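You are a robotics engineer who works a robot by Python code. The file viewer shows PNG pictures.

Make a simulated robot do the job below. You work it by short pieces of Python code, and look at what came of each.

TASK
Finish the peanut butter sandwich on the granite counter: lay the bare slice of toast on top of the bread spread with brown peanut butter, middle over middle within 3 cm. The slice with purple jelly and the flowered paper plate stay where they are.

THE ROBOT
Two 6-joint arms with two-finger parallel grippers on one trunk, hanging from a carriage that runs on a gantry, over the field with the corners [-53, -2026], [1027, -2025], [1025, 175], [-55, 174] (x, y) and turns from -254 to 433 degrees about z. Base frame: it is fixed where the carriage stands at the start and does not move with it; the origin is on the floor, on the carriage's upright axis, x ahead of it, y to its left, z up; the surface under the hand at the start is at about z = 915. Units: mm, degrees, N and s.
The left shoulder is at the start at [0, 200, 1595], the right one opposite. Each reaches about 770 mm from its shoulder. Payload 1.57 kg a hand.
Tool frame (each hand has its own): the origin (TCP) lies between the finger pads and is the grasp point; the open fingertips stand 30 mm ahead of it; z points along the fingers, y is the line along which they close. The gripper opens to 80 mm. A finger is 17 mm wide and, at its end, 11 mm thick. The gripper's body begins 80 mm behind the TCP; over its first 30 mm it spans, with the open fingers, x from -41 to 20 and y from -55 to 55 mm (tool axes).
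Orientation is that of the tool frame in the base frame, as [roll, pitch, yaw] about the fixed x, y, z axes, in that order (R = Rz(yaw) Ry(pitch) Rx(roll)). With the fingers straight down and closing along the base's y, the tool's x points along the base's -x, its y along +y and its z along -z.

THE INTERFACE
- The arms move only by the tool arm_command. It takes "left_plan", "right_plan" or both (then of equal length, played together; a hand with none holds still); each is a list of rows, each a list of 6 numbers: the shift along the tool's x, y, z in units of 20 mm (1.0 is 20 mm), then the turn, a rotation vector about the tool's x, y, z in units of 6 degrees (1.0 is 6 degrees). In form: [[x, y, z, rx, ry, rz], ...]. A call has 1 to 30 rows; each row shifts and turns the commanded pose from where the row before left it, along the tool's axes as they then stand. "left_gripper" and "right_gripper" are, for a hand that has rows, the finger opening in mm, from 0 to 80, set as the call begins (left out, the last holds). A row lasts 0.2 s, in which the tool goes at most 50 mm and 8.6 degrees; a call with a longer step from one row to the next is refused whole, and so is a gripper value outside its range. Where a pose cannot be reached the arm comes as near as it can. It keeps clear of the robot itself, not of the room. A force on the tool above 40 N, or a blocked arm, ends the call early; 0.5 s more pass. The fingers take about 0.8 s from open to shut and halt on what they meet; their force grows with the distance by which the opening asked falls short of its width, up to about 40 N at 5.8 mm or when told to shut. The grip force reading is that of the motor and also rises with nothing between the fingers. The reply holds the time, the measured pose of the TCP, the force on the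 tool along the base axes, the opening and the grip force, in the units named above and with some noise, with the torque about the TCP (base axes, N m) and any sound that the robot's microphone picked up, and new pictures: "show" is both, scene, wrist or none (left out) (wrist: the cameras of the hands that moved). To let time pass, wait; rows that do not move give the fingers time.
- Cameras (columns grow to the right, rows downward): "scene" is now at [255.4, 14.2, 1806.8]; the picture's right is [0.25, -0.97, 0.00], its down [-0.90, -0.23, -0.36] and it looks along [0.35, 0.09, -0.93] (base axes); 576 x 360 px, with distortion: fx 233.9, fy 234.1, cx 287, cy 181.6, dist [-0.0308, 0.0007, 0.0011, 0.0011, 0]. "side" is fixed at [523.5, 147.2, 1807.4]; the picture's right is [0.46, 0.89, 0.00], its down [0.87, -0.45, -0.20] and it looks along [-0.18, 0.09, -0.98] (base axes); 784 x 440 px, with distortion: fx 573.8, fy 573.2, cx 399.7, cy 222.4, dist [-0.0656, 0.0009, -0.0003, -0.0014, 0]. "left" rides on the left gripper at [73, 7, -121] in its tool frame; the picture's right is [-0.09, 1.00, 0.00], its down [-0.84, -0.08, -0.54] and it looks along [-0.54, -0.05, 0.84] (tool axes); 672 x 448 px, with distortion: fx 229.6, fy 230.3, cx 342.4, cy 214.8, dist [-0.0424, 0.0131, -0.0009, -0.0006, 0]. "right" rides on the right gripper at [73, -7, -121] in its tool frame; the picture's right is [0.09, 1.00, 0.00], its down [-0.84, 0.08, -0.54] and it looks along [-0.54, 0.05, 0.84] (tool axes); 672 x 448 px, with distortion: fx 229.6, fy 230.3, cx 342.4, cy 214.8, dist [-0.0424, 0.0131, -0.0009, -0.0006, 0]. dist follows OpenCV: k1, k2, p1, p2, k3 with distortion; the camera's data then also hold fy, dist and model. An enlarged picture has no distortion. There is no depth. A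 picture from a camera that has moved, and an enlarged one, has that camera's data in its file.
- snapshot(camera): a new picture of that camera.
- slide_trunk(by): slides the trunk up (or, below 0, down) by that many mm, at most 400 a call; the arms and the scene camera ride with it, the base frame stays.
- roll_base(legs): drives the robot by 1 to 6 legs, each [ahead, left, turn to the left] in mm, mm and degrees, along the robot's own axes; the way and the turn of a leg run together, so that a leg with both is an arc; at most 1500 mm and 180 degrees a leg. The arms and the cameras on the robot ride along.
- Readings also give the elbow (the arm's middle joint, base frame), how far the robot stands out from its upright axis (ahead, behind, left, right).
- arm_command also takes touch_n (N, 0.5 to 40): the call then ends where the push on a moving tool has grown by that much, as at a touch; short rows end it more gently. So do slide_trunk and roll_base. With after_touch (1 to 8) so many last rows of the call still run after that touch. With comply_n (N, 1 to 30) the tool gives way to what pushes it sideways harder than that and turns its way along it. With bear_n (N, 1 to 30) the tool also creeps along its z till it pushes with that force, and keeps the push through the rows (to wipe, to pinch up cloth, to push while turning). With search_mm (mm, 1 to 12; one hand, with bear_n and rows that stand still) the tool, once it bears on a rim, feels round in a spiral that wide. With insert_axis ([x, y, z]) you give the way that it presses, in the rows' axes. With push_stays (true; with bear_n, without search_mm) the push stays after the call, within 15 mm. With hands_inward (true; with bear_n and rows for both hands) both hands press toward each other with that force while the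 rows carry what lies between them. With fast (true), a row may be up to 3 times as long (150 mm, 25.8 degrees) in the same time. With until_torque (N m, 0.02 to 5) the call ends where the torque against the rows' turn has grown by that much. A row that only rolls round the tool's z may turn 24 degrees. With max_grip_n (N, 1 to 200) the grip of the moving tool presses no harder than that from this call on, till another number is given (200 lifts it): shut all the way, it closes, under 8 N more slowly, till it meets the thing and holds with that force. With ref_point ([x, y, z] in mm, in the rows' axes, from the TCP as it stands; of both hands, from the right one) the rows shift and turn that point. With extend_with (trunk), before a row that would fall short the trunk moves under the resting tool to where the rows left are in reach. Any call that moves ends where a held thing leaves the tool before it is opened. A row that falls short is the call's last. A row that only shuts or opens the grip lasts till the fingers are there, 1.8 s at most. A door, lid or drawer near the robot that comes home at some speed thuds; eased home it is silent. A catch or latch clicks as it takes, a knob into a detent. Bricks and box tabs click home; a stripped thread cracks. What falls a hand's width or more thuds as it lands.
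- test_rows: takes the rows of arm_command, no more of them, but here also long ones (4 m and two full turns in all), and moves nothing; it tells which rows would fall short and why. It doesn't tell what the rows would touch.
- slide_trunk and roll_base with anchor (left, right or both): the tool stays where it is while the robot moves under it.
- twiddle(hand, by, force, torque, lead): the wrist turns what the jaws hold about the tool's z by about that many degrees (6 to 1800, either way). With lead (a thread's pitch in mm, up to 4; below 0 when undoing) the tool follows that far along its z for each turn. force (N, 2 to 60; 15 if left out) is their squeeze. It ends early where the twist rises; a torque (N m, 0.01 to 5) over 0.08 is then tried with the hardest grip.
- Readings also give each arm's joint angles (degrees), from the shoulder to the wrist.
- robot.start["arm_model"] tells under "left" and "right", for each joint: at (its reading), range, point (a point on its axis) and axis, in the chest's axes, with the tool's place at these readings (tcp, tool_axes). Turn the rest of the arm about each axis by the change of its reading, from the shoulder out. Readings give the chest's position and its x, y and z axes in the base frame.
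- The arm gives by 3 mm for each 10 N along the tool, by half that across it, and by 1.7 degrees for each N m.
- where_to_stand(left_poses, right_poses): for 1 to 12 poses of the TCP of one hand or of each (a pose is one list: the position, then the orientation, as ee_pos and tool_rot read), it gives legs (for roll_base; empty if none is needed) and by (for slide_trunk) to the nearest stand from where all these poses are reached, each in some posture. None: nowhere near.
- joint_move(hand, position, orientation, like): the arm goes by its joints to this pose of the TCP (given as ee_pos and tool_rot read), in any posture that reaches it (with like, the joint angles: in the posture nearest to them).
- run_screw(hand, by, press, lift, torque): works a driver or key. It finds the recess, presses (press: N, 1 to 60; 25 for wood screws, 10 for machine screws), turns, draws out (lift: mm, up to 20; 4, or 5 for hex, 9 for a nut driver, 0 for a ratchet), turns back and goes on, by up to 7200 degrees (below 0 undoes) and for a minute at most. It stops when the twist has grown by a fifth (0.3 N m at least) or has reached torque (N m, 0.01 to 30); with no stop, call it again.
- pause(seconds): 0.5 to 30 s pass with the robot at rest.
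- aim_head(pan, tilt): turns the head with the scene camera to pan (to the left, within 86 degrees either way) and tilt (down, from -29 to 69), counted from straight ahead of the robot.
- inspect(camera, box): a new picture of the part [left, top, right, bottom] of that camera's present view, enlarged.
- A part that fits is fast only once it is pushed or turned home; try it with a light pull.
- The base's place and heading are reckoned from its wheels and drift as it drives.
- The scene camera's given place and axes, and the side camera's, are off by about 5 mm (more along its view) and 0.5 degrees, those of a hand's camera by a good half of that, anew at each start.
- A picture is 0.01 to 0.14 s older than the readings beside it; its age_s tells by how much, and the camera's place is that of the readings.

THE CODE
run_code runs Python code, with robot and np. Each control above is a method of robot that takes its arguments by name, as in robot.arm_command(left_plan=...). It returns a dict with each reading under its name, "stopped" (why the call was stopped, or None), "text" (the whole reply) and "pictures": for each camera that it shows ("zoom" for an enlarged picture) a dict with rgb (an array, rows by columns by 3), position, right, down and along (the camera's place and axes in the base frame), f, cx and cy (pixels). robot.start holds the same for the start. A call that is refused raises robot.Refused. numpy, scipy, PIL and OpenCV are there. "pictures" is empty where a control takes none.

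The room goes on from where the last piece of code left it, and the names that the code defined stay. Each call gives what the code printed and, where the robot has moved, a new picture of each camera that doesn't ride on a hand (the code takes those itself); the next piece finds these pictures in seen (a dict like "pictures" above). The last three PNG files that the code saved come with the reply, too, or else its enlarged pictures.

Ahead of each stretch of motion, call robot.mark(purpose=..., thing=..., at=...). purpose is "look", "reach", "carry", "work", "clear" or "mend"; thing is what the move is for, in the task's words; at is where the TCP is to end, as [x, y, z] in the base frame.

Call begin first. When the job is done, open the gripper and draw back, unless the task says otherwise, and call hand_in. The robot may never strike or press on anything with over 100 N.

Request:
begin()

```text
The code runs in /workdir/runs/start0.
time: 0.0
left_ee_pos: [321.2, 199.0, 1000.3]
left_tool_rot: [-179.9, 28.7, -180.0]
left_wrist_force: [1.0, -0.1, 0.3]
left_ft_torque: [0.01, 0.06, 0.01]
left_finger_gap: 80.0
left_gripper_force: 0.0
left_joint angles: [0.0, -7.3, 0.0, 82.4, 0.0, -46.4, 0.0]
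left_elbow: [-6.0, 201.0, 1288.7]
right_ee_pos: [334.9, 11.0, 1000.4]
right_tool_rot: [179.9, 0.0, -180.0]
right_wrist_force: [-0.1, 0.3, 0.5]
right_ft_torque: [0.0, 0.02, 0.01]
right_finger_gap: 79.9
right_gripper_force: 0.1
right_joint angles: [-32.2, 40.8, 0.0, 14.2, 0.0, -55.0, 32.1]
right_elbow: [188.7, -77.3, 1385.5]
trunk travel left (down, up): [-594.0, 42.0]
robot x, y, heading: [0.5, 0.6, -0.0]
stands out: [386.0, 94.0, 263.0, 287.0]
chest position: [0.5, -0.7, 1594.2]
chest axes: [[1.0, 0.0, 0.0], [0.0, 1.0, 0.0], [0.0, 0.0, 1.0]]
head pan, tilt: [14.4, 68.8]
at 0 s; pictures: scene, side
```

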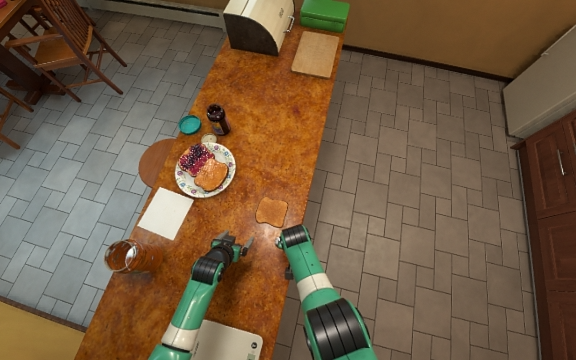

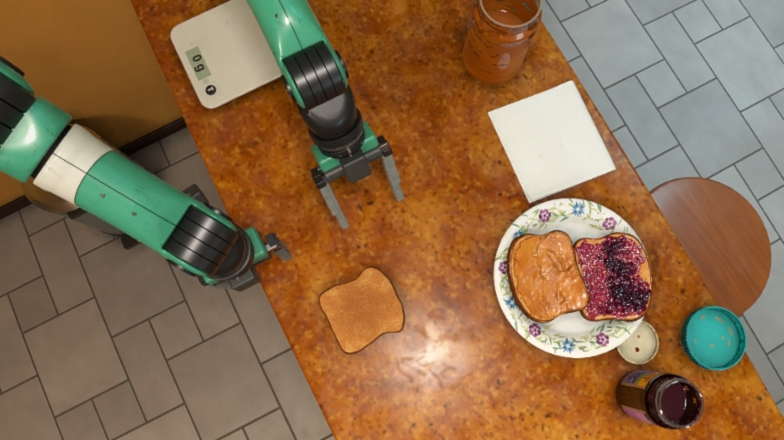

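```python
import numpy as np, cv2
from PIL import Image
print(robot.start.keys())
print(robot.start['arm_model'])
for k,v in robot.start['pictures'].items():
    print(k,{a:b for a,b in v.items() if a!='rgb'})
z1=robot.inspect(camera='side',box=[290,240,440,380])
z2=robot.inspect(camera='side',box=[480,185,670,370])
z3=robot.inspect(camera='scene',box=[240,180,310,245])
for z in (z1,z2,z3):
    print(z['text']); p=z['pictures']['zoom']; print(p['rgb'].shape,{a:b for a,b in p.items() if a!='rgb'})
```

```text
dict_keys(['stopped', 'text', 'time', 'left_ee_pos', 'left_tool_rot', 'left_wrist_force', 'left_ft_torque', 'left_finger_gap', 'left_gripper_force', 'left_joint angles', 'left_elbow', 'right_ee_pos', 'right_tool_rot', 'right_wrist_force', 'right_ft_torque', 'right_finger_gap', 'right_gripper_force', 'right_joint angles', 'right_elbow', 'trunk travel left (down, up)', 'robot x, y, heading', 'stands out', 'chest position', 'chest axes', 'head pan, tilt', 'pictures', 'arm_model'])
{'left': {'at': [0.0, -7.35, 0.0, 82.42, 0.0, -46.42, 0.0], 'range': [[-107.0, 107.0], [-66.0, 124.0], [0.0, 0.0], [2.0, 147.0], [-164.0, 164.0], [-55.0, 115.0], [-172.0, 172.0]], 'point': [[0.0, 199.6, 95.2], [0.0, 199.6, 0.0], [-11.6, 199.6, -90.1], [-5.6, 199.6, -304.7], [58.5, 199.6, -356.3], [213.0, 199.6, -397.5], [246.6, 199.6, -458.9]], 'axis': [[0.0, 0.0, 1.0], [0.0, -1.0, 0.0], [0.0, 0.0, 0.0], [0.0, -1.0, 0.0], [-0.9663, 0.0, 0.2575], [0.0, -1.0, 0.0], [-0.4796, 0.0, 0.8775]], 'slides': [False, False, False, False, False, False, False], 'tcp': [320.9, 199.6, -594.9], 'tool_axes': [[-0.8775, 0.0, -0.4796], [0.0, 1.0, 0.0], [0.4796, 0.0, -0.8775]]}, 'right': {'at': [-32.16, 40.79, 0.0, 14.23, 0.01, -55.0, 32.13], 'range': [[-107.0, 107.0], [-66.0, 124.0], [0.0, 0.0], [2.0, 147.0], [-164.0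, 164.0], [-55.0, 115.0], [-172.0, 172.0]], 'point': [[0.0, -199.6, 95.2], [0.0, -199.6, 0.0], [50.3, -168.0, -68.8], [188.9, -80.8, -207.5], [224.9, -58.2, -278.0], [335.8, 11.5, -369.7], [335.8, 11.5, -439.7]], 'axis': [[0.0, 0.0, -1.0], [0.5322, -0.8466, 0.0], [0.0, 0.0, 0.0], [0.5322, -0.8466, 0.0], [0.6936, 0.4361, -0.5733], [0.5322, -0.8466, -0.0001], [0.0002, 0.0002, -1.0]], 'slides': [False, False, False, False, False, False, False], 'tcp': [335.8, 11.6, -594.7], 'tool_axes': [[-1.0, -0.0003, -0.0002], [-0.0003, 1.0, 0.0002], [0.0002, 0.0002, -1.0]]}}
scene {'position': array([ 255.4,   14.2, 1806.8]), 'right': array([ 0.2483, -0.9687,  0.    ]), 'down': array([-0.9029, -0.2314, -0.3624]), 'along': array([ 0.351,  0.09 , -0.932]), 'f': 233.9, 'cx': 287.0, 'cy': 181.6, 'fy': 234.1, 'dist': array([-0.0308,  0.0007,  0.0011,  0.0011,  0.    ]), 'model': 'radial', 'age_s': 0.042}
right {'position': array([ 263.3,    5.7, 1120.1]), 'right': array([-9.310e-02,  9.956e-01, -2.000e-04]), 'down': array([0.8359, 0.0783, 0.5433]), 'along': array([ 0.5409,  0.0504, -0.8396]), 'f': 229.6, 'cx': 342.4, 'cy': 214.8, 'fy': 230.3, 'dist': array([-0.0424,  0.0131, -0.0009, -0.0006,  0.    ]), 'model': 'radial', 'age_s': 0.056}
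left {'position': array([ 201. ,  206.9, 1071.8]), 'right': array([0.0808, 0.9956, 0.0453]), 'down': array([ 0.4745, -0.0785,  0.8768]), 'along': array([ 0.8765, -0.0494, -0.4788]), 'f': 229.6, 'cx': 342.4, 'cy': 214.8, 'fy': 230.3, 'dist': array([-0.0424,  0.0131, -0.0009, -0.0006,  0.    ]), 'model': 'radial', 'age_s': 0.051}
side {'position': array([ 523.5,  147.2, 1807.4]), 'right': array([0.4622, 0.8868, 0.    ]), 'down': array([ 0.8687, -0.4528, -0.2009]), 'along': array([-0.1782,  0.0929, -0.9796]), 'f': 573.8, 'cx': 399.7, 'cy': 222.4, 'fy': 573.2, 'dist': array([-0.0656,  0.0009, -0.0003, -0.0014,  0.    ]), 'model': 'radial', 'age_s': 0.035}
3.14 times; it has an f, cx and cy of its own
(443, 784, 3) {'position': array([ 523.5,  147.2, 1807.4]), 'right': array([0.4622, 0.8868, 0.    ]), 'down': array([ 0.8687, -0.4528, -0.2009]), 'along': array([-0.1782,  0.0929, -0.9796]), 'f': 1800.6, 'cx': 501.4, 'cy': -55.3, 'age_s': 0.035}
2.35 times; it has an f, cx and cy of its own
(443, 784, 3) {'position': array([ 523.5,  147.2, 1807.4]), 'right': array([0.4622, 0.8868, 0.    ]), 'down': array([ 0.8687, -0.4528, -0.2009]), 'along': array([-0.1782,  0.0929, -0.9796]), 'f': 1345.6, 'cx': -26.5, 'cy': 89.1, 'age_s': 0.035}
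5.50 times; it has an f, cx and cy of its own
(358, 576, 3) {'position': array([ 255.4,   14.2, 1806.8]), 'right': array([ 0.2483, -0.9687,  0.    ]), 'down': array([-0.9029, -0.2314, -0.3624]), 'along': array([ 0.351,  0.09 , -0.932]), 'f': 1287.0, 'cx': 354.4, 'cy': 8.7, 'age_s': 0.042}
at 0 s; pictures: 002_zoom.png, 003_zoom.png, 004_zoom.png
```

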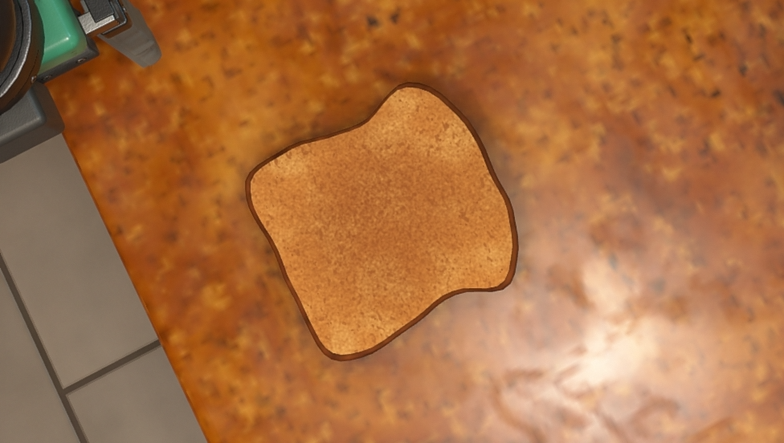

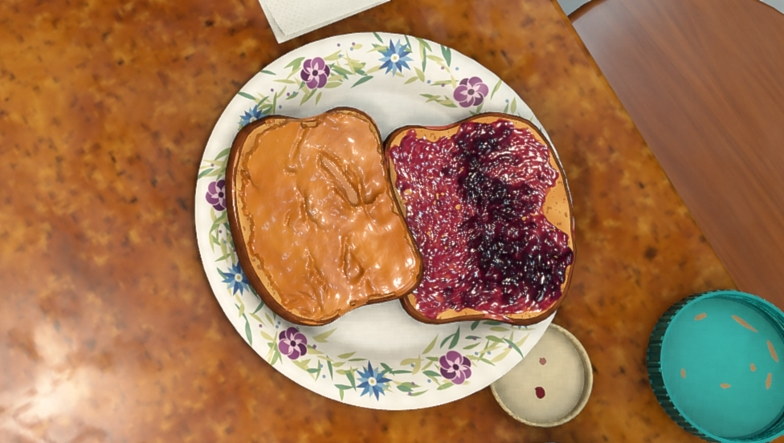

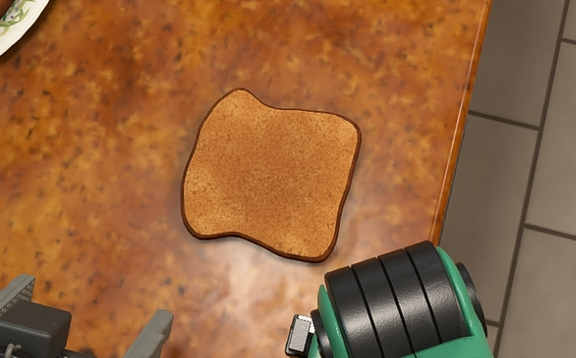

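```python
def ray(p,u,v):
    f=p['f']; fy=p.get('fy',f)
    if 'dist' in p and p['dist'] is not None:
        K=np.array([[f,0,p['cx']],[0,fy,p['cy']],[0,0,1.]])
        x,y=cv2.undistortPointsIter(np.array([[[u,v]]],float),K,np.array(p['dist']),None,None,(cv2.TERM_CRITERIA_COUNT|cv2.TERM_CRITERIA_EPS,100,1e-9))[0,0]
    else:
        x,y=(u-p['cx'])/f,(v-p['cy'])/fy
    d=x*np.array(p['right'])+y*np.array(p['down'])+np.array(p['along'])
    return np.array(p['position'],float),d/np.linalg.norm(d)
def onz(p,u,v,z):
    o,d=ray(p,u,v); return o+d*(z-o[2])/d[2]
def tri(*obs):
    A=np.zeros((3,3));b=np.zeros(3);rs=[]
    for p,u,v in obs:
        o,d=ray(p,u,v);M=np.eye(3)-np.outer(d,d);A+=M;b+=M@o;rs.append((o,M))
    X=np.linalg.solve(A,b)
    return X,[np.linalg.norm(M@(X-o)) for o,M in rs]
def proj(p,X):
    X=np.atleast_2d(X)-np.array(p['position'])
    c=np.stack([X@p['right'],X@p['down'],X@p['along']],1)
    f=p['f']; fy=p.get('fy',f)
    K=np.array([[f,0,p['cx']],[0,fy,p['cy']],[0,0,1.]])
    d=np.array(p['dist']) if 'dist' in p else np.zeros(5)
    return cv2.projectPoints(c,np.zeros(3),np.zeros(3),K,d)[0][:,0]
np.set_printoptions(precision=1,suppress=True,linewidth=150)
Z1,Z2,Z3=[z['pictures']['zoom'] for z in (z1,z2,z3)]
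for n,(a,b) in {'botnear':((248,178),(327,258)),'botfar':((338,360),(359,126)),'topnear':((408,83),(190,236)),'topfar':((510,287),(241,88))}.items():
    print(n,onz(Z1,*a,927),onz(Z3,*b,927),tri((Z1,*a),(Z3,*b)))
S=robot.start['pictures']
for uv in [(64,135),(160,343),(207,442)]: print('edge',onz(Z1,*uv,915))
for uv in [(131,0),(334,439)]: print('edge',onz(S['side'],*uv,915))
for uv in [(489,0),(436,240)]: print('edge sc',onz(Z3,*uv,915))
for k in ('left','right'):
    Image.fromarray(S[k]['rgb']).resize((1344,896),Image.LANCZOS).save(k+'0.png')
z4=robot.inspect(camera='scene',box=[165,130,245,205]);Z4=z4['pictures']['zoom']
Image.fromarray(Z4['rgb']).resize((1152,716),Image.LANCZOS).save('z4.png')
```

```text
botnear [409.1  67.9 927. ] [405.4  72.  927. ] (array([407.3,  69.9, 922.7]), [np.float64(2.657252744281818), np.float64(2.6572527442818266)])
botfar [506.5  68.2 927. ] [501.2  73.9 927. ] (array([504.7,  71. , 921. ]), [np.float64(3.724271748522511), np.float64(3.724271748522512)])
topnear [403.7 157.9 927. ] [396.6 166.9 927. ] (array([400.1, 162.9, 921.2]), [np.float64(5.618863079770867), np.float64(5.618863079770862)])
topfar [514.1 156.8 927. ] [507.5 162.7 927. ] (array([512.1, 160.5, 918. ]), [np.float64(4.171954943924693), np.float64(4.171954943924617)])
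edge [346.4  -4.7 915. ]
edge [459.3  -5.7 915. ]
edge [511.6  -5.5 915. ]
edge [-215.2   -3.6  915. ]
edge [608.1  -6.9 915. ]
edge sc [622.9   4.8 915. ]
edge sc [438.3   2.6 915. ]
at 0 s; pictures: left0.png, right0.png, z4.png
```

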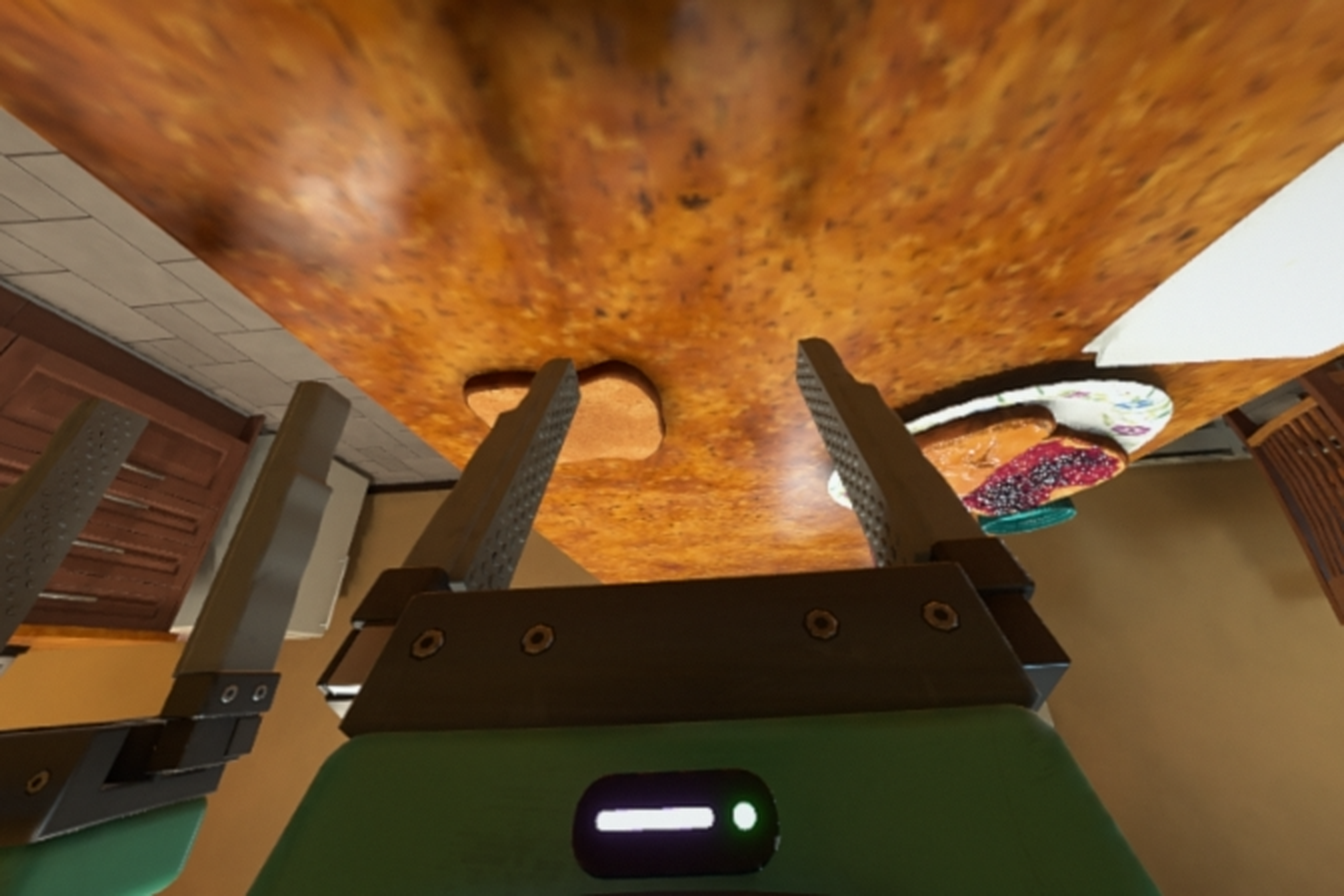

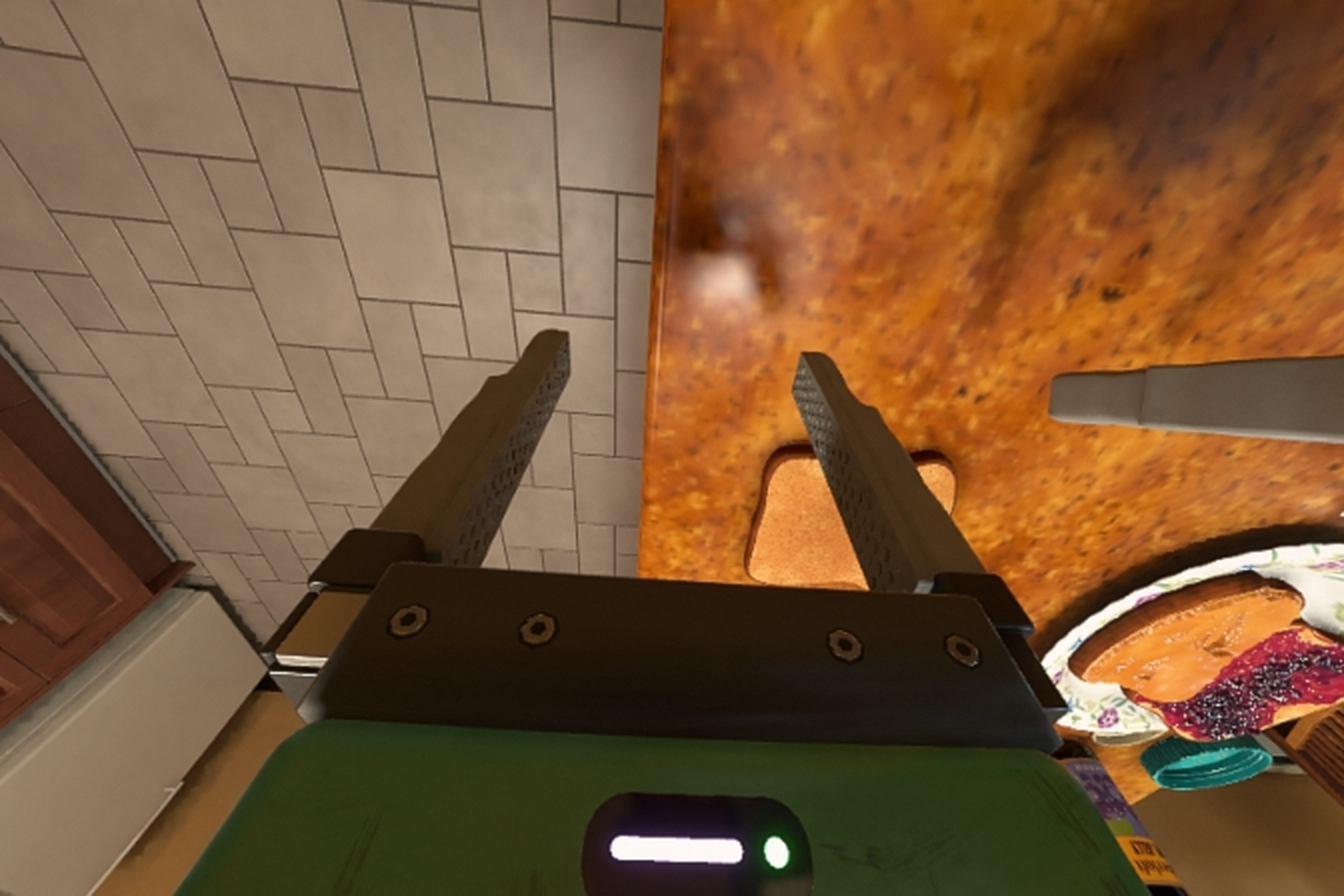

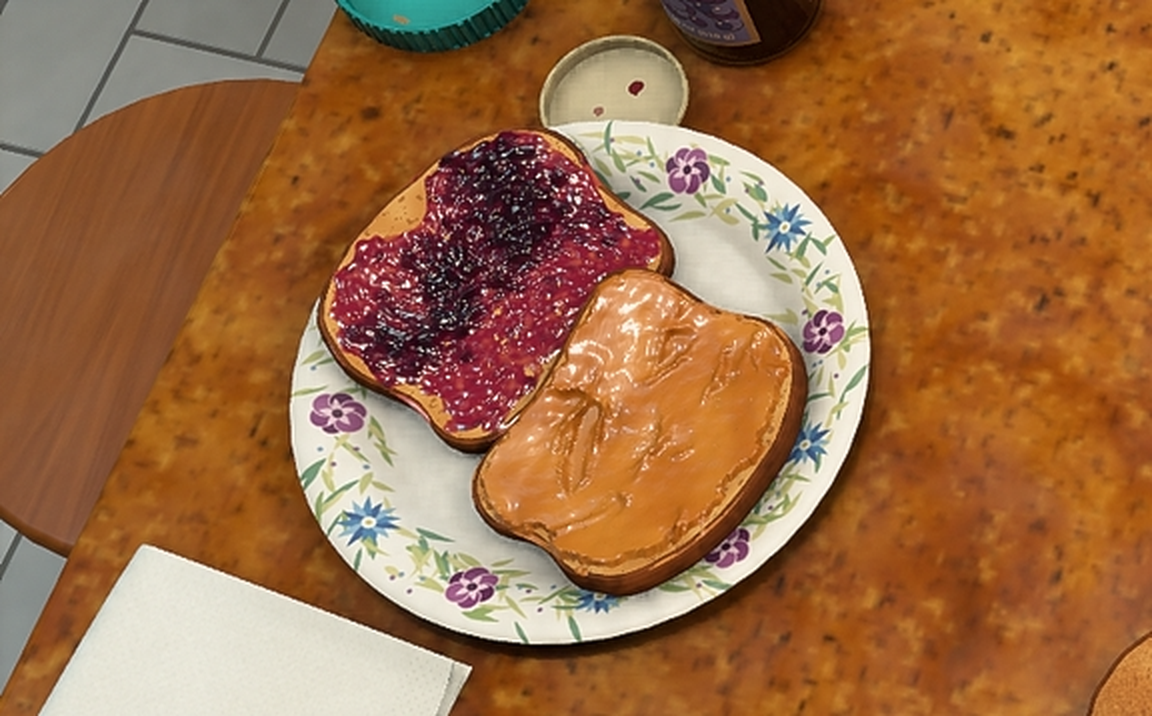

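```python
z5=robot.inspect(camera='right',box=[360,205,490,300]);Z5=z5['pictures']['zoom']
z6=robot.inspect(camera='right',box=[515,260,672,385]);Z6=z6['pictures']['zoom']
z7=robot.inspect(camera='left',box=[222,165,342,245]);Z7=z7['pictures']['zoom']
for z in (Z5,Z6,Z7): print(z['rgb'].shape,z['f'],z['cx'],z['cy'],z['position'])
```

```text
(448, 672, 3) 1063.2 -54.3 45.3 [ 263.3    5.7 1120.1]
(448, 672, 3) 790.3 -554.4 -159.3 [ 263.3    5.7 1120.1]
(448, 672, 3) 1272.0 674.3 278.2 [ 201.   206.9 1071.8]
at 0 s; pictures: 006_zoom.png, 007_zoom.png, 008_zoom.png
```

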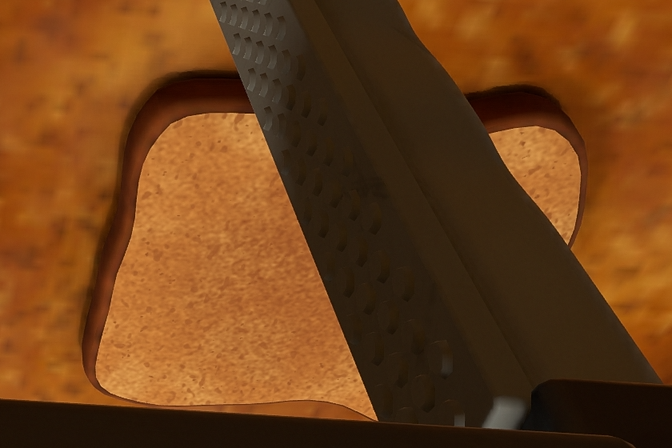

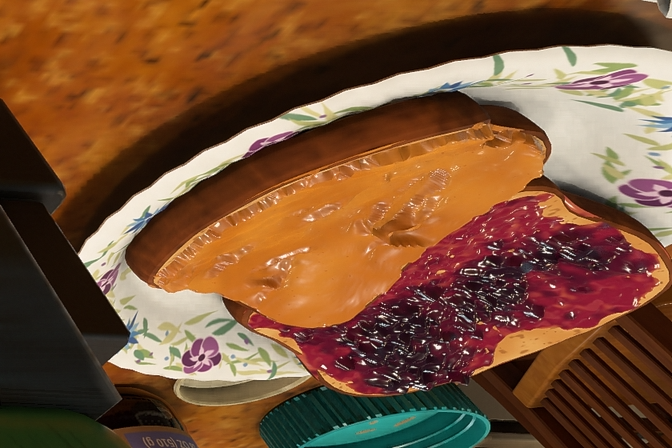

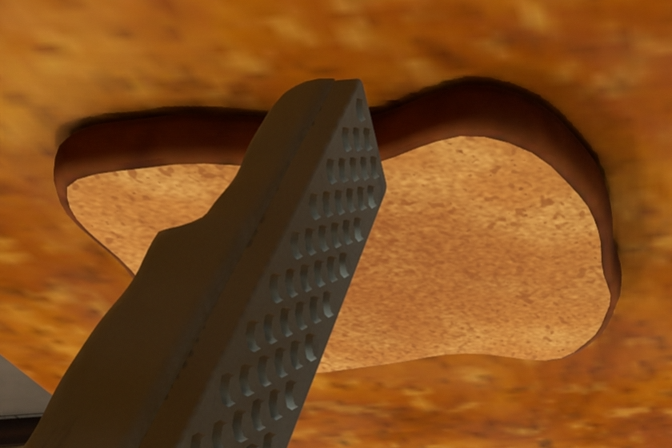

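```python
z8=robot.inspect(camera='left',box=[440,175,595,275]);Z8=z8['pictures']['zoom']
z9=robot.inspect(camera='side',box=[495,222,600,330]);Z9=z9['pictures']['zoom']
z10=robot.inspect(camera='right',box=[280,190,400,290]);Z10=z10['pictures']['zoom']
```

```text
at 0 s; pictures: 009_zoom.png, 010_zoom.png, 011_zoom.png
```

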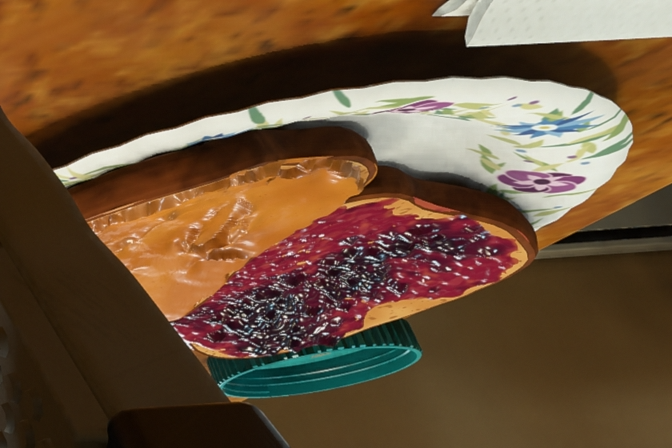

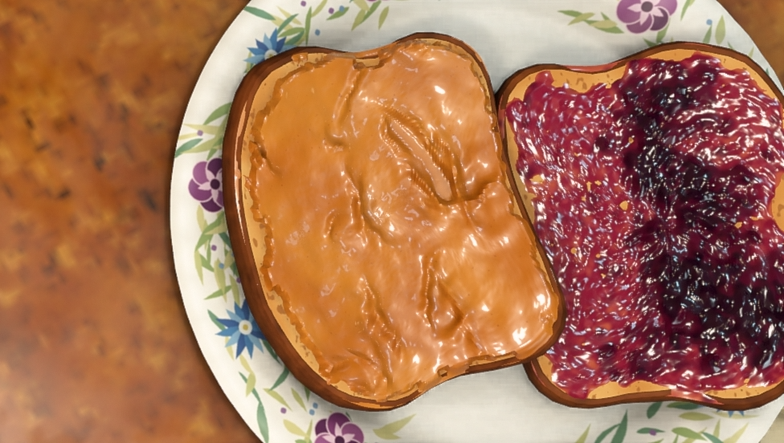

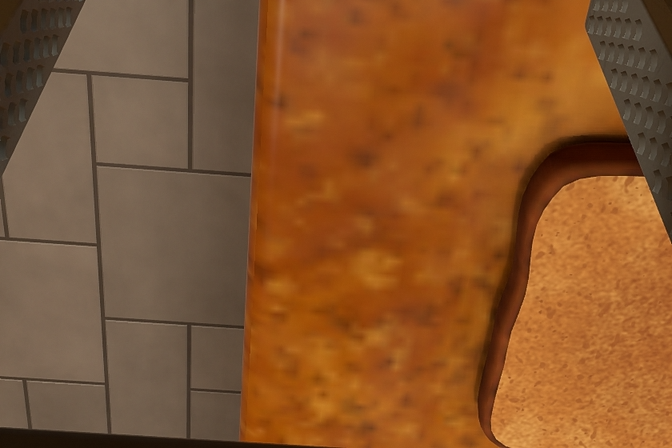

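```python
def ortho(p,x0,x1,y0,y1,z,s=3):
    # picture: rows = x descending (top = far), cols = y descending (left = +y)
    xs=np.arange(x1,x0,-1/s); ys=np.arange(y1,y0,-1/s)
    X,Y=np.meshgrid(xs,ys,indexing='ij')
    P=np.stack([X,Y,np.full_like(X,z)],-1).reshape(-1,3)-np.array(p['position'])
    c=np.stack([P@p['right'],P@p['down'],P@p['along']],1)
    x=c[:,0]/c[:,2];y=c[:,1]/c[:,2]
    if 'dist' in p:
        k1,k2,p1,p2,k3=p['dist'];r=x*x+y*y;g=1+k1*r+k2*r*r
        x,y=x*g+2*p1*x*y+p2*(r+2*x*x),y*g+p1*(r+2*y*y)+2*p2*x*y
    u=(x*p['f']+p['cx']).reshape(X.shape).astype(np.float32);v=(y*p.get('fy',p['f'])+p['cy']).reshape(X.shape).astype(np.float32)
    return cv2.remap(np.ascontiguousarray(p['rgb']),u,v,cv2.INTER_CUBIC)
def grid(im,x0,x1,y0,y1,s=3,st=20):
    im=im.copy();o=im.copy()
    for x in range(int(np.ceil(x0/st))*st,x1,st):
        r=int((x1-x)*s);cv2.line(o,(0,r),(im.shape[1],r),(0,255,255),1)
    for y in range(int(np.ceil(y0/st))*st,y1,st):
        c=int((y1-y)*s);cv2.line(o,(c,0),(c,im.shape[0]),(0,255,255),1)
    im=cv2.addWeighted(im,.7,o,.3,0)
    for x in range(int(np.ceil(x0/st))*st,x1,st): cv2.putText(im,str(x),(0,int((x1-x)*s)),0,.35,(255,255,255))
    for y in range(int(np.ceil(y0/st))*st,y1,st): cv2.putText(im,str(y),(int((y1-y)*s),10),0,.35,(255,255,255))
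    return im
B=(380,530,-20,200)
ims=[grid(ortho(p,*B,927),*B) for p in (Z1,Z3,Z5,Z7)]
Image.fromarray(np.vstack([np.hstack(ims[:2]),np.hstack(ims[2:])])).save('o1.png')
B=(460,660,270,490)
ims=[grid(ortho(p,*B,945),*B) for p in (Z2,Z4,Z6,Z8)]
Image.fromarray(np.vstack([np.hstack(ims[:2]),np.hstack(ims[2:])])).save('o2.png')
for uv in [(259,0),(250,175),(240,440),(281,0),(276,100)]: print(onz(Z10,*uv,915))
for uv in [(0,54),(228,234)]: print(onz(S['left'],*uv,915))
```

```text
[368.   -4.1 915. ]
[416.6  -4.1 915. ]
[516.   -2.9 915. ]
[367.6   0.7 915. ]
[394.    1.1 915. ]
[257.5   5.4 915. ]
[522.2   2.7 915. ]
at 0 s; pictures: o1.png, o2.png
```

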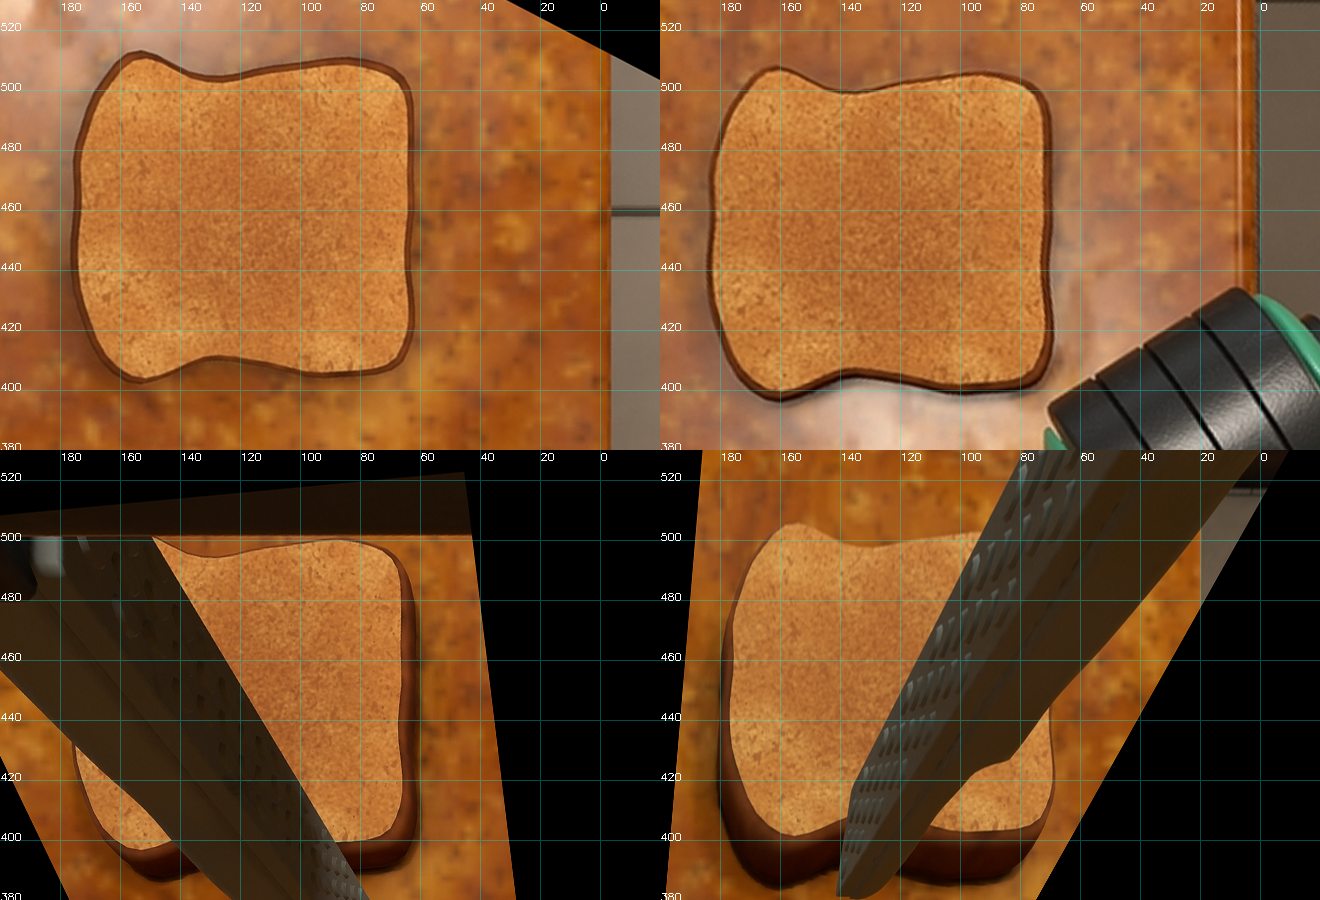

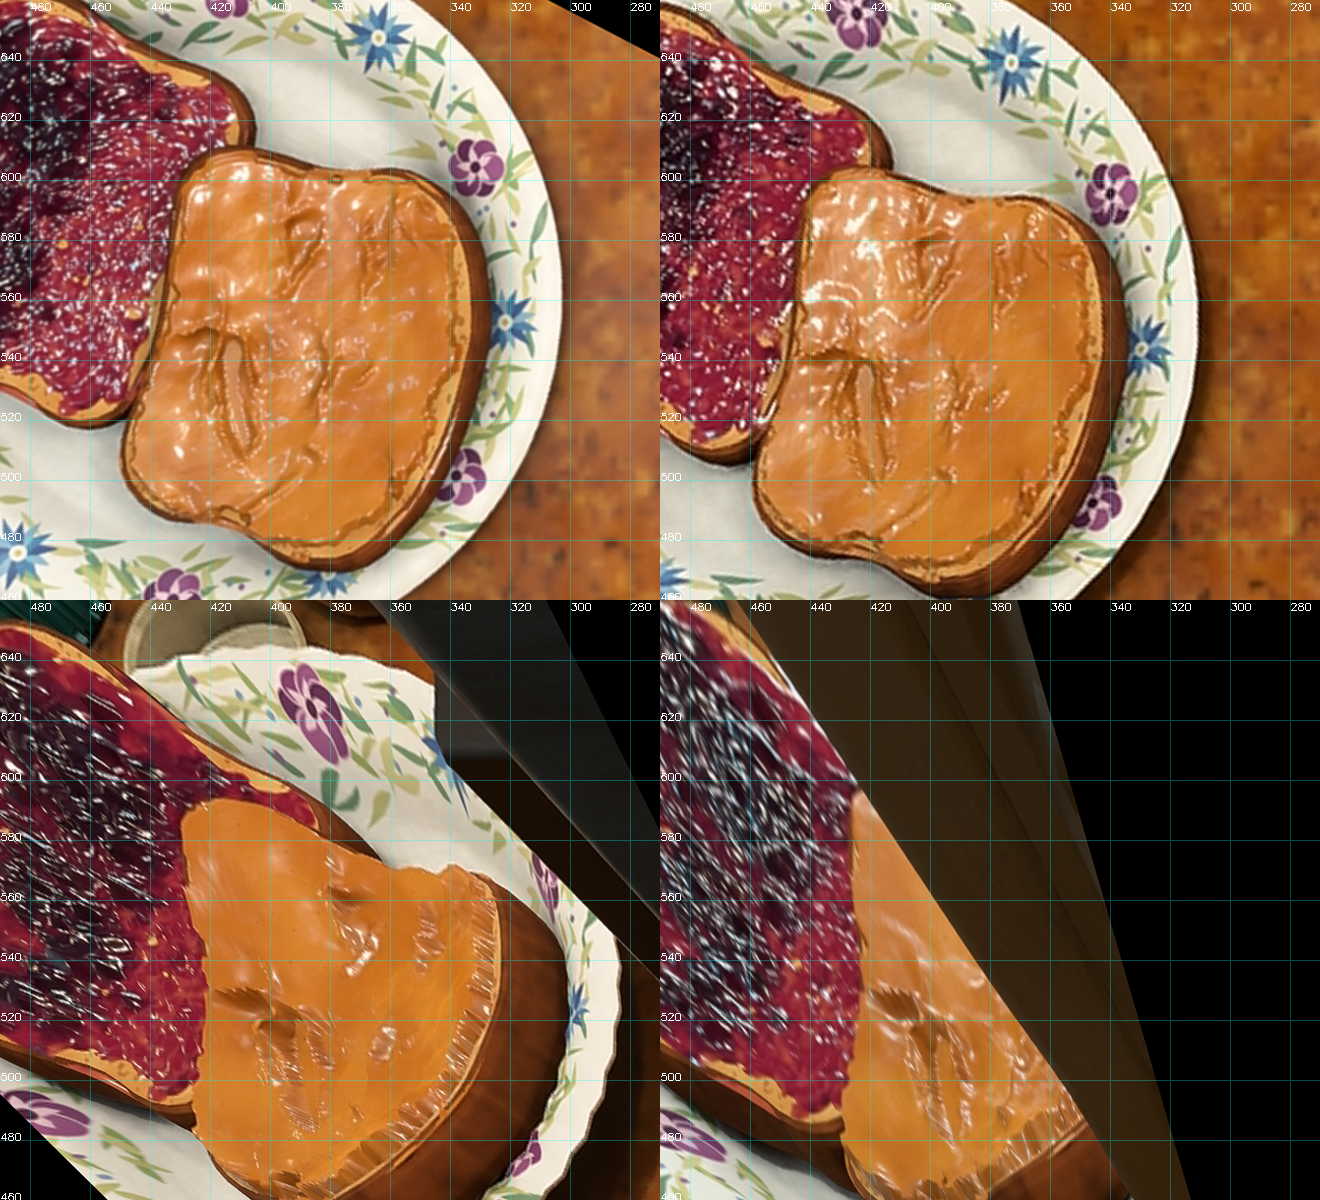

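```python
from scipy.spatial.transform import Rotation as Rot, Slerp
from scipy.optimize import least_squares
def hp(im):
    g=cv2.cvtColor(im,cv2.COLOR_RGB2GRAY).astype(np.float32)
    return cv2.GaussianBlur(g,(0,0),1.5)-cv2.GaussianBlur(g,(0,0),8)
ZS=robot.inspect(camera='scene',box=[130,110,340,300])['pictures']['zoom']
ZD=robot.inspect(camera='side',box=[200,60,680,440])['pictures']['zoom']
B=(150,700,-10,480)
cams={'side':ZD,'scene':ZS,'left':S['left'],'right':S['right']}
O={k:ortho(p,*B,915,s=1) for k,p in cams.items()}
H={k:hp(v) for k,v in O.items()}
M=[]
w=22;sr=16
for k in ('scene','left','right'):
    n=0
    for r in range(w+sr,550-w-sr,20):
        for c in range(w+sr,490-w-sr,20):
            x,y=B[1]-r,B[3]-c
            if 365<x<545 and 30<y<215: continue
            if np.hypot(x-560,y-425)<160: continue
            if y>360: continue
            t=H['side'][r-w:r+w+1,c-w:c+w+1]; im=H[k][r-w-sr:r+w+sr+1,c-w-sr:c+w+sr+1]
            R=cv2.matchTemplate(im,t,cv2.TM_CCOEFF_NORMED);_,m,_,(j,i)=cv2.minMaxLoc(R)
            if m>.68 and 0<i<2*sr and 0<j<2*sr:
                di=.5*(R[i-1,j]-R[i+1,j])/(R[i-1,j]-2*m+R[i+1,j]);dj=.5*(R[i,j-1]-R[i,j+1])/(R[i,j-1]-2*m+R[i,j+1])
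                M.append((k,x,y,x-(i+di-sr),y-(j+dj-sr),m));n+=1
    a=np.array([m[1:] for m in M if m[0]==k]);print(k,n,np.median(a[:,2:4]-a[:,:2],0),np.std(a[:,2:4]-a[:,:2],0))
Image.fromarray(np.vstack([np.hstack([O['side'],O['scene']]),np.hstack([O['left'],O['right']])])).save('o3.png')
def corr(p,d):
    q=dict(p);R=Rot.from_rotvec(np.radians(d[3:])).as_matrix()
    A=np.stack([p['right'],p['down'],p['along']],1)
    q['position']=np.array(p['position'])+A@d[:3];A2=A@R
    q['right'],q['down'],q['along']=A2.T
    return q
names=['side','scene','left','right']
def camdir(p,X):
    A=np.stack([p['right'],p['down'],p['along']],1);return (np.array(X)-p['position'])@A
obs=[(k,camdir(cams['side'],[x,y,915]),camdir(cams[k],[x2,y2,915])) for k,x,y,x2,y2,m in M]
def hit(p,c,z):
    d=np.stack([p['right'],p['down'],p['along']],1)@c;return p['position']+d*(z-p['position'][2])/d[2]
sig={'side':[4,4,7,.4,.4,.4],'scene':[4,4,7,.4,.4,.4],'left':[2,2,3,.25,.25,.25],'right':[2,2,3,.25,.25,.25]}
def res(v):
    C={k:corr(cams[k],v[6*i:6*i+6]) for i,k in enumerate(names)};z=915+v[24]
    r=[(hit(C['side'],a,z)-hit(C[k],b,z))[:2]/1.0 for k,a,b in obs]
    return np.concatenate(r+[v[6*i:6*i+6]/sig[k] for i,k in enumerate(names)]+[[v[24]/2]])
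sol=least_squares(res,np.zeros(25),loss='soft_l1')
D={k:sol.x[6*i:6*i+6] for i,k in enumerate(names)}
with np.printoptions(precision=2): print(D,sol.x[24],np.median(np.abs(sol.fun[:-25])))
```

```text
scene 124 [-3.4  9.9] [0.9 1.2]
left 93 [-1.4  1.8] [3.4 1.8]
right 54 [-6.9  0.6] [0.9 0.6]
{'side': array([-0.35,  0.04, -0.93,  0.18,  0.13,  0.  ]), 'scene': array([ 0.07,  0.66,  2.56, -0.05,  0.44,  0.27]), 'left': array([-1.14, -0.27, -5.36, -0.13,  0.38, -0.27]), 'right': array([ 1.01,  2.21,  0.71, -0.29, -0.2 ,  0.18])} -0.686467152111417 0.09252711925898183
at 0 s; pictures: o3.png
```

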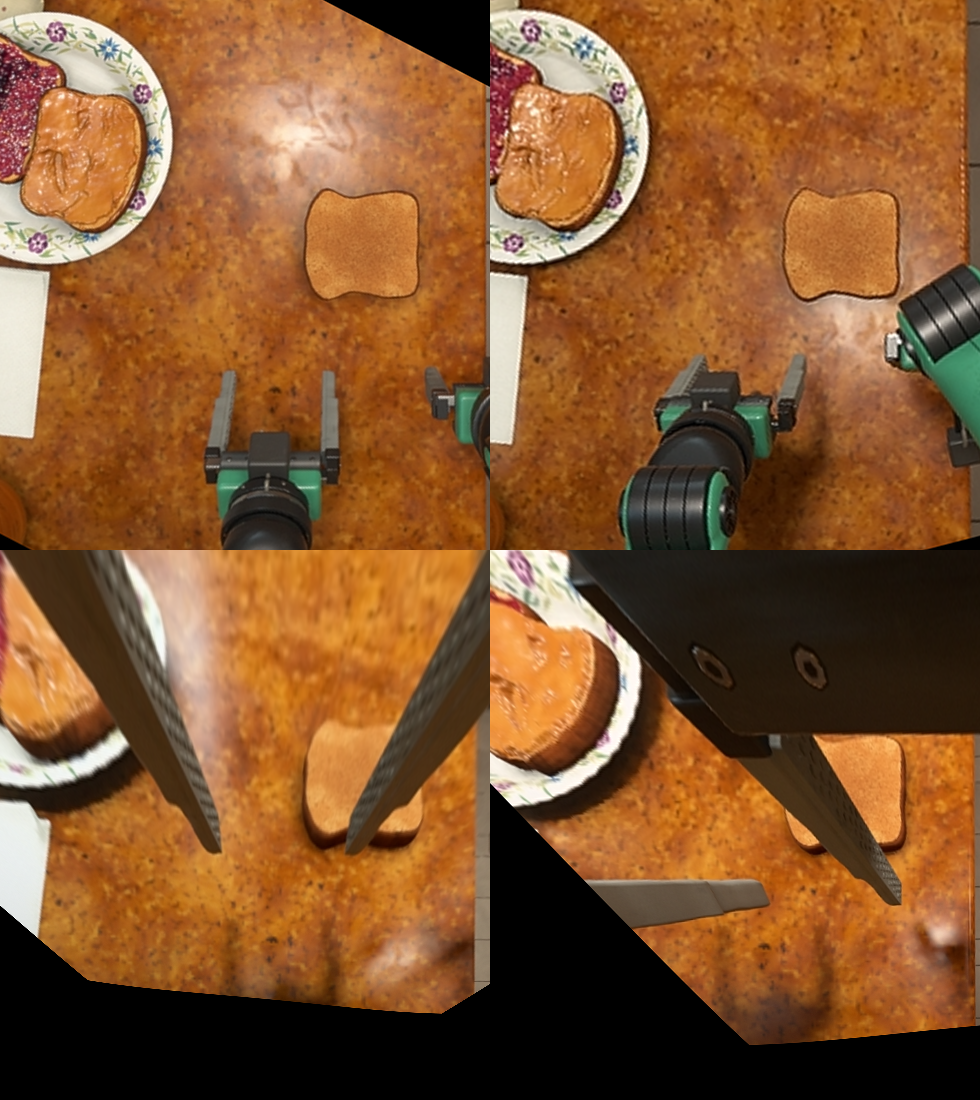

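```python
cZ={n:corr(p,D[k]) for n,p,k in [(1,Z1,'side'),(2,Z2,'side'),(3,Z3,'scene'),(4,Z4,'scene'),(5,Z5,'right'),(6,Z6,'right'),(7,Z7,'left'),(8,Z8,'left'),(9,Z9,'side'),(10,Z10,'right')]}
def sweep(pa,pb,x,y,zs,w=10,s=3):
    out=[]
    for z in zs:
        Bx=(x-w-6,x+w+6,y-w-6,y+w+6)
        a=hp(ortho(pa,*Bx,z,s))[6*s:-6*s,6*s:-6*s];b=hp(ortho(pb,*Bx,z,s))[6*s:-6*s,6*s:-6*s]
        out.append(np.corrcoef(a.ravel(),b.ravel())[0,1])
    i=int(np.nanargmax(out));return float(zs[i]),round(float(out[i]),2)
zs=np.arange(910,955,.5)
for xy in [(430,85),(460,90),(485,100)]: print('toast R',xy,sweep(cZ[1],cZ[5],*xy,zs,8))
for xy in [(425,155),(455,155),(485,140)]: print('toast L',xy,sweep(cZ[1],cZ[7],*xy,zs,8))
for xy in [(540,415),(520,410),(570,393),(570,368),(540,382),(490,410),(500,370),(550,345),(585,352),(500,435),(590,420)]: print('PB',xy,sweep(cZ[9],cZ[6],*xy,zs),sweep(cZ[9],cZ[4],*xy,zs))
for xy in [(500,340),(552,323),(462,435),(560,455),(600,490)]: print('plate/jelly',xy,sweep(cZ[2],cZ[6],*xy,zs,7),sweep(cZ[2],cZ[4],*xy,zs,7))
for uv in [(259,0),(250,175),(240,440),(281,0),(276,100)]: print(onz(cZ[10],*uv,914))
for uv in [(64,135),(160,343),(207,442)]: print('edge',onz(cZ[1],*uv,913))
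B=(380,530,-20,200);a=grid(ortho(cZ[1],*B,925,4),*B,4,10)
B=(450,630,280,500);b=grid(ortho(cZ[2],*B,938,4),*B,4,10)
Image.fromarray(np.vstack([a,b])).save('o1.png')
f1=robot.inspect(camera='side',box=[310,150,420,240])['pictures']['zoom']
f2=robot.inspect(camera='right',box=[510,160,672,240])['pictures']['zoom']
Image.fromarray(f1['rgb']).save('f1.png');Image.fromarray(f2['rgb']).save('f2.png')
```

```text
toast R (430, 85) (926.5, 0.73)
toast R (460, 90) (926.5, 0.77)
toast R (485, 100) (926.5, 0.69)
toast L (425, 155) (926.5, 0.9)
toast L (455, 155) (926.5, 0.9)
toast L (485, 140) (926.5, 0.91)
PB (540, 415) (933.0, 0.4) (929.5, 0.75)
PB (520, 410) (953.5, 0.3) (928.5, 0.67)
PB (570, 393) (934.5, 0.17) (929.0, 0.78)
PB (570, 368) (921.5, 0.16) (929.0, 0.67)
PB (540, 382) (937.0, 0.21) (930.5, 0.7)
PB (490, 410) (910.0, 0.44) (930.5, 0.66)
PB (500, 370) (938.5, 0.27) (938.0, 0.85)
PB (550, 345) (939.0, 0.72) (933.5, 0.97)
PB (585, 352) (924.5, 0.42) (930.5, 0.77)
PB (500, 435) (952.5, 0.24) (930.5, 0.33)
PB (590, 420) (926.5, 0.34) (928.0, 0.35)
plate/jelly (500, 340) (932.0, 0.34) (927.0, 0.96)
plate/jelly (552, 323) (947.0, 0.48) (927.0, 0.93)
plate/jelly (462, 435) (929.5, 0.29) (923.5, 0.79)
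plate/jelly (560, 455) (929.5, 0.26) (922.5, 0.25)
plate/jelly (600, 490) (930.0, 0.34) (931.5, 0.33)
[372.3  -3.7 914. ]
[421.6  -3.9 914. ]
[522.8  -3.2 914. ]
[371.9   1.3 914. ]
[398.7   1.5 914. ]
edge [344.2  -2.5 913. ]
edge [457.5  -3.4 913. ]
edge [509.9  -3.3 913. ]
at 0 s; pictures: o1.png, f1.png, f2.png
```

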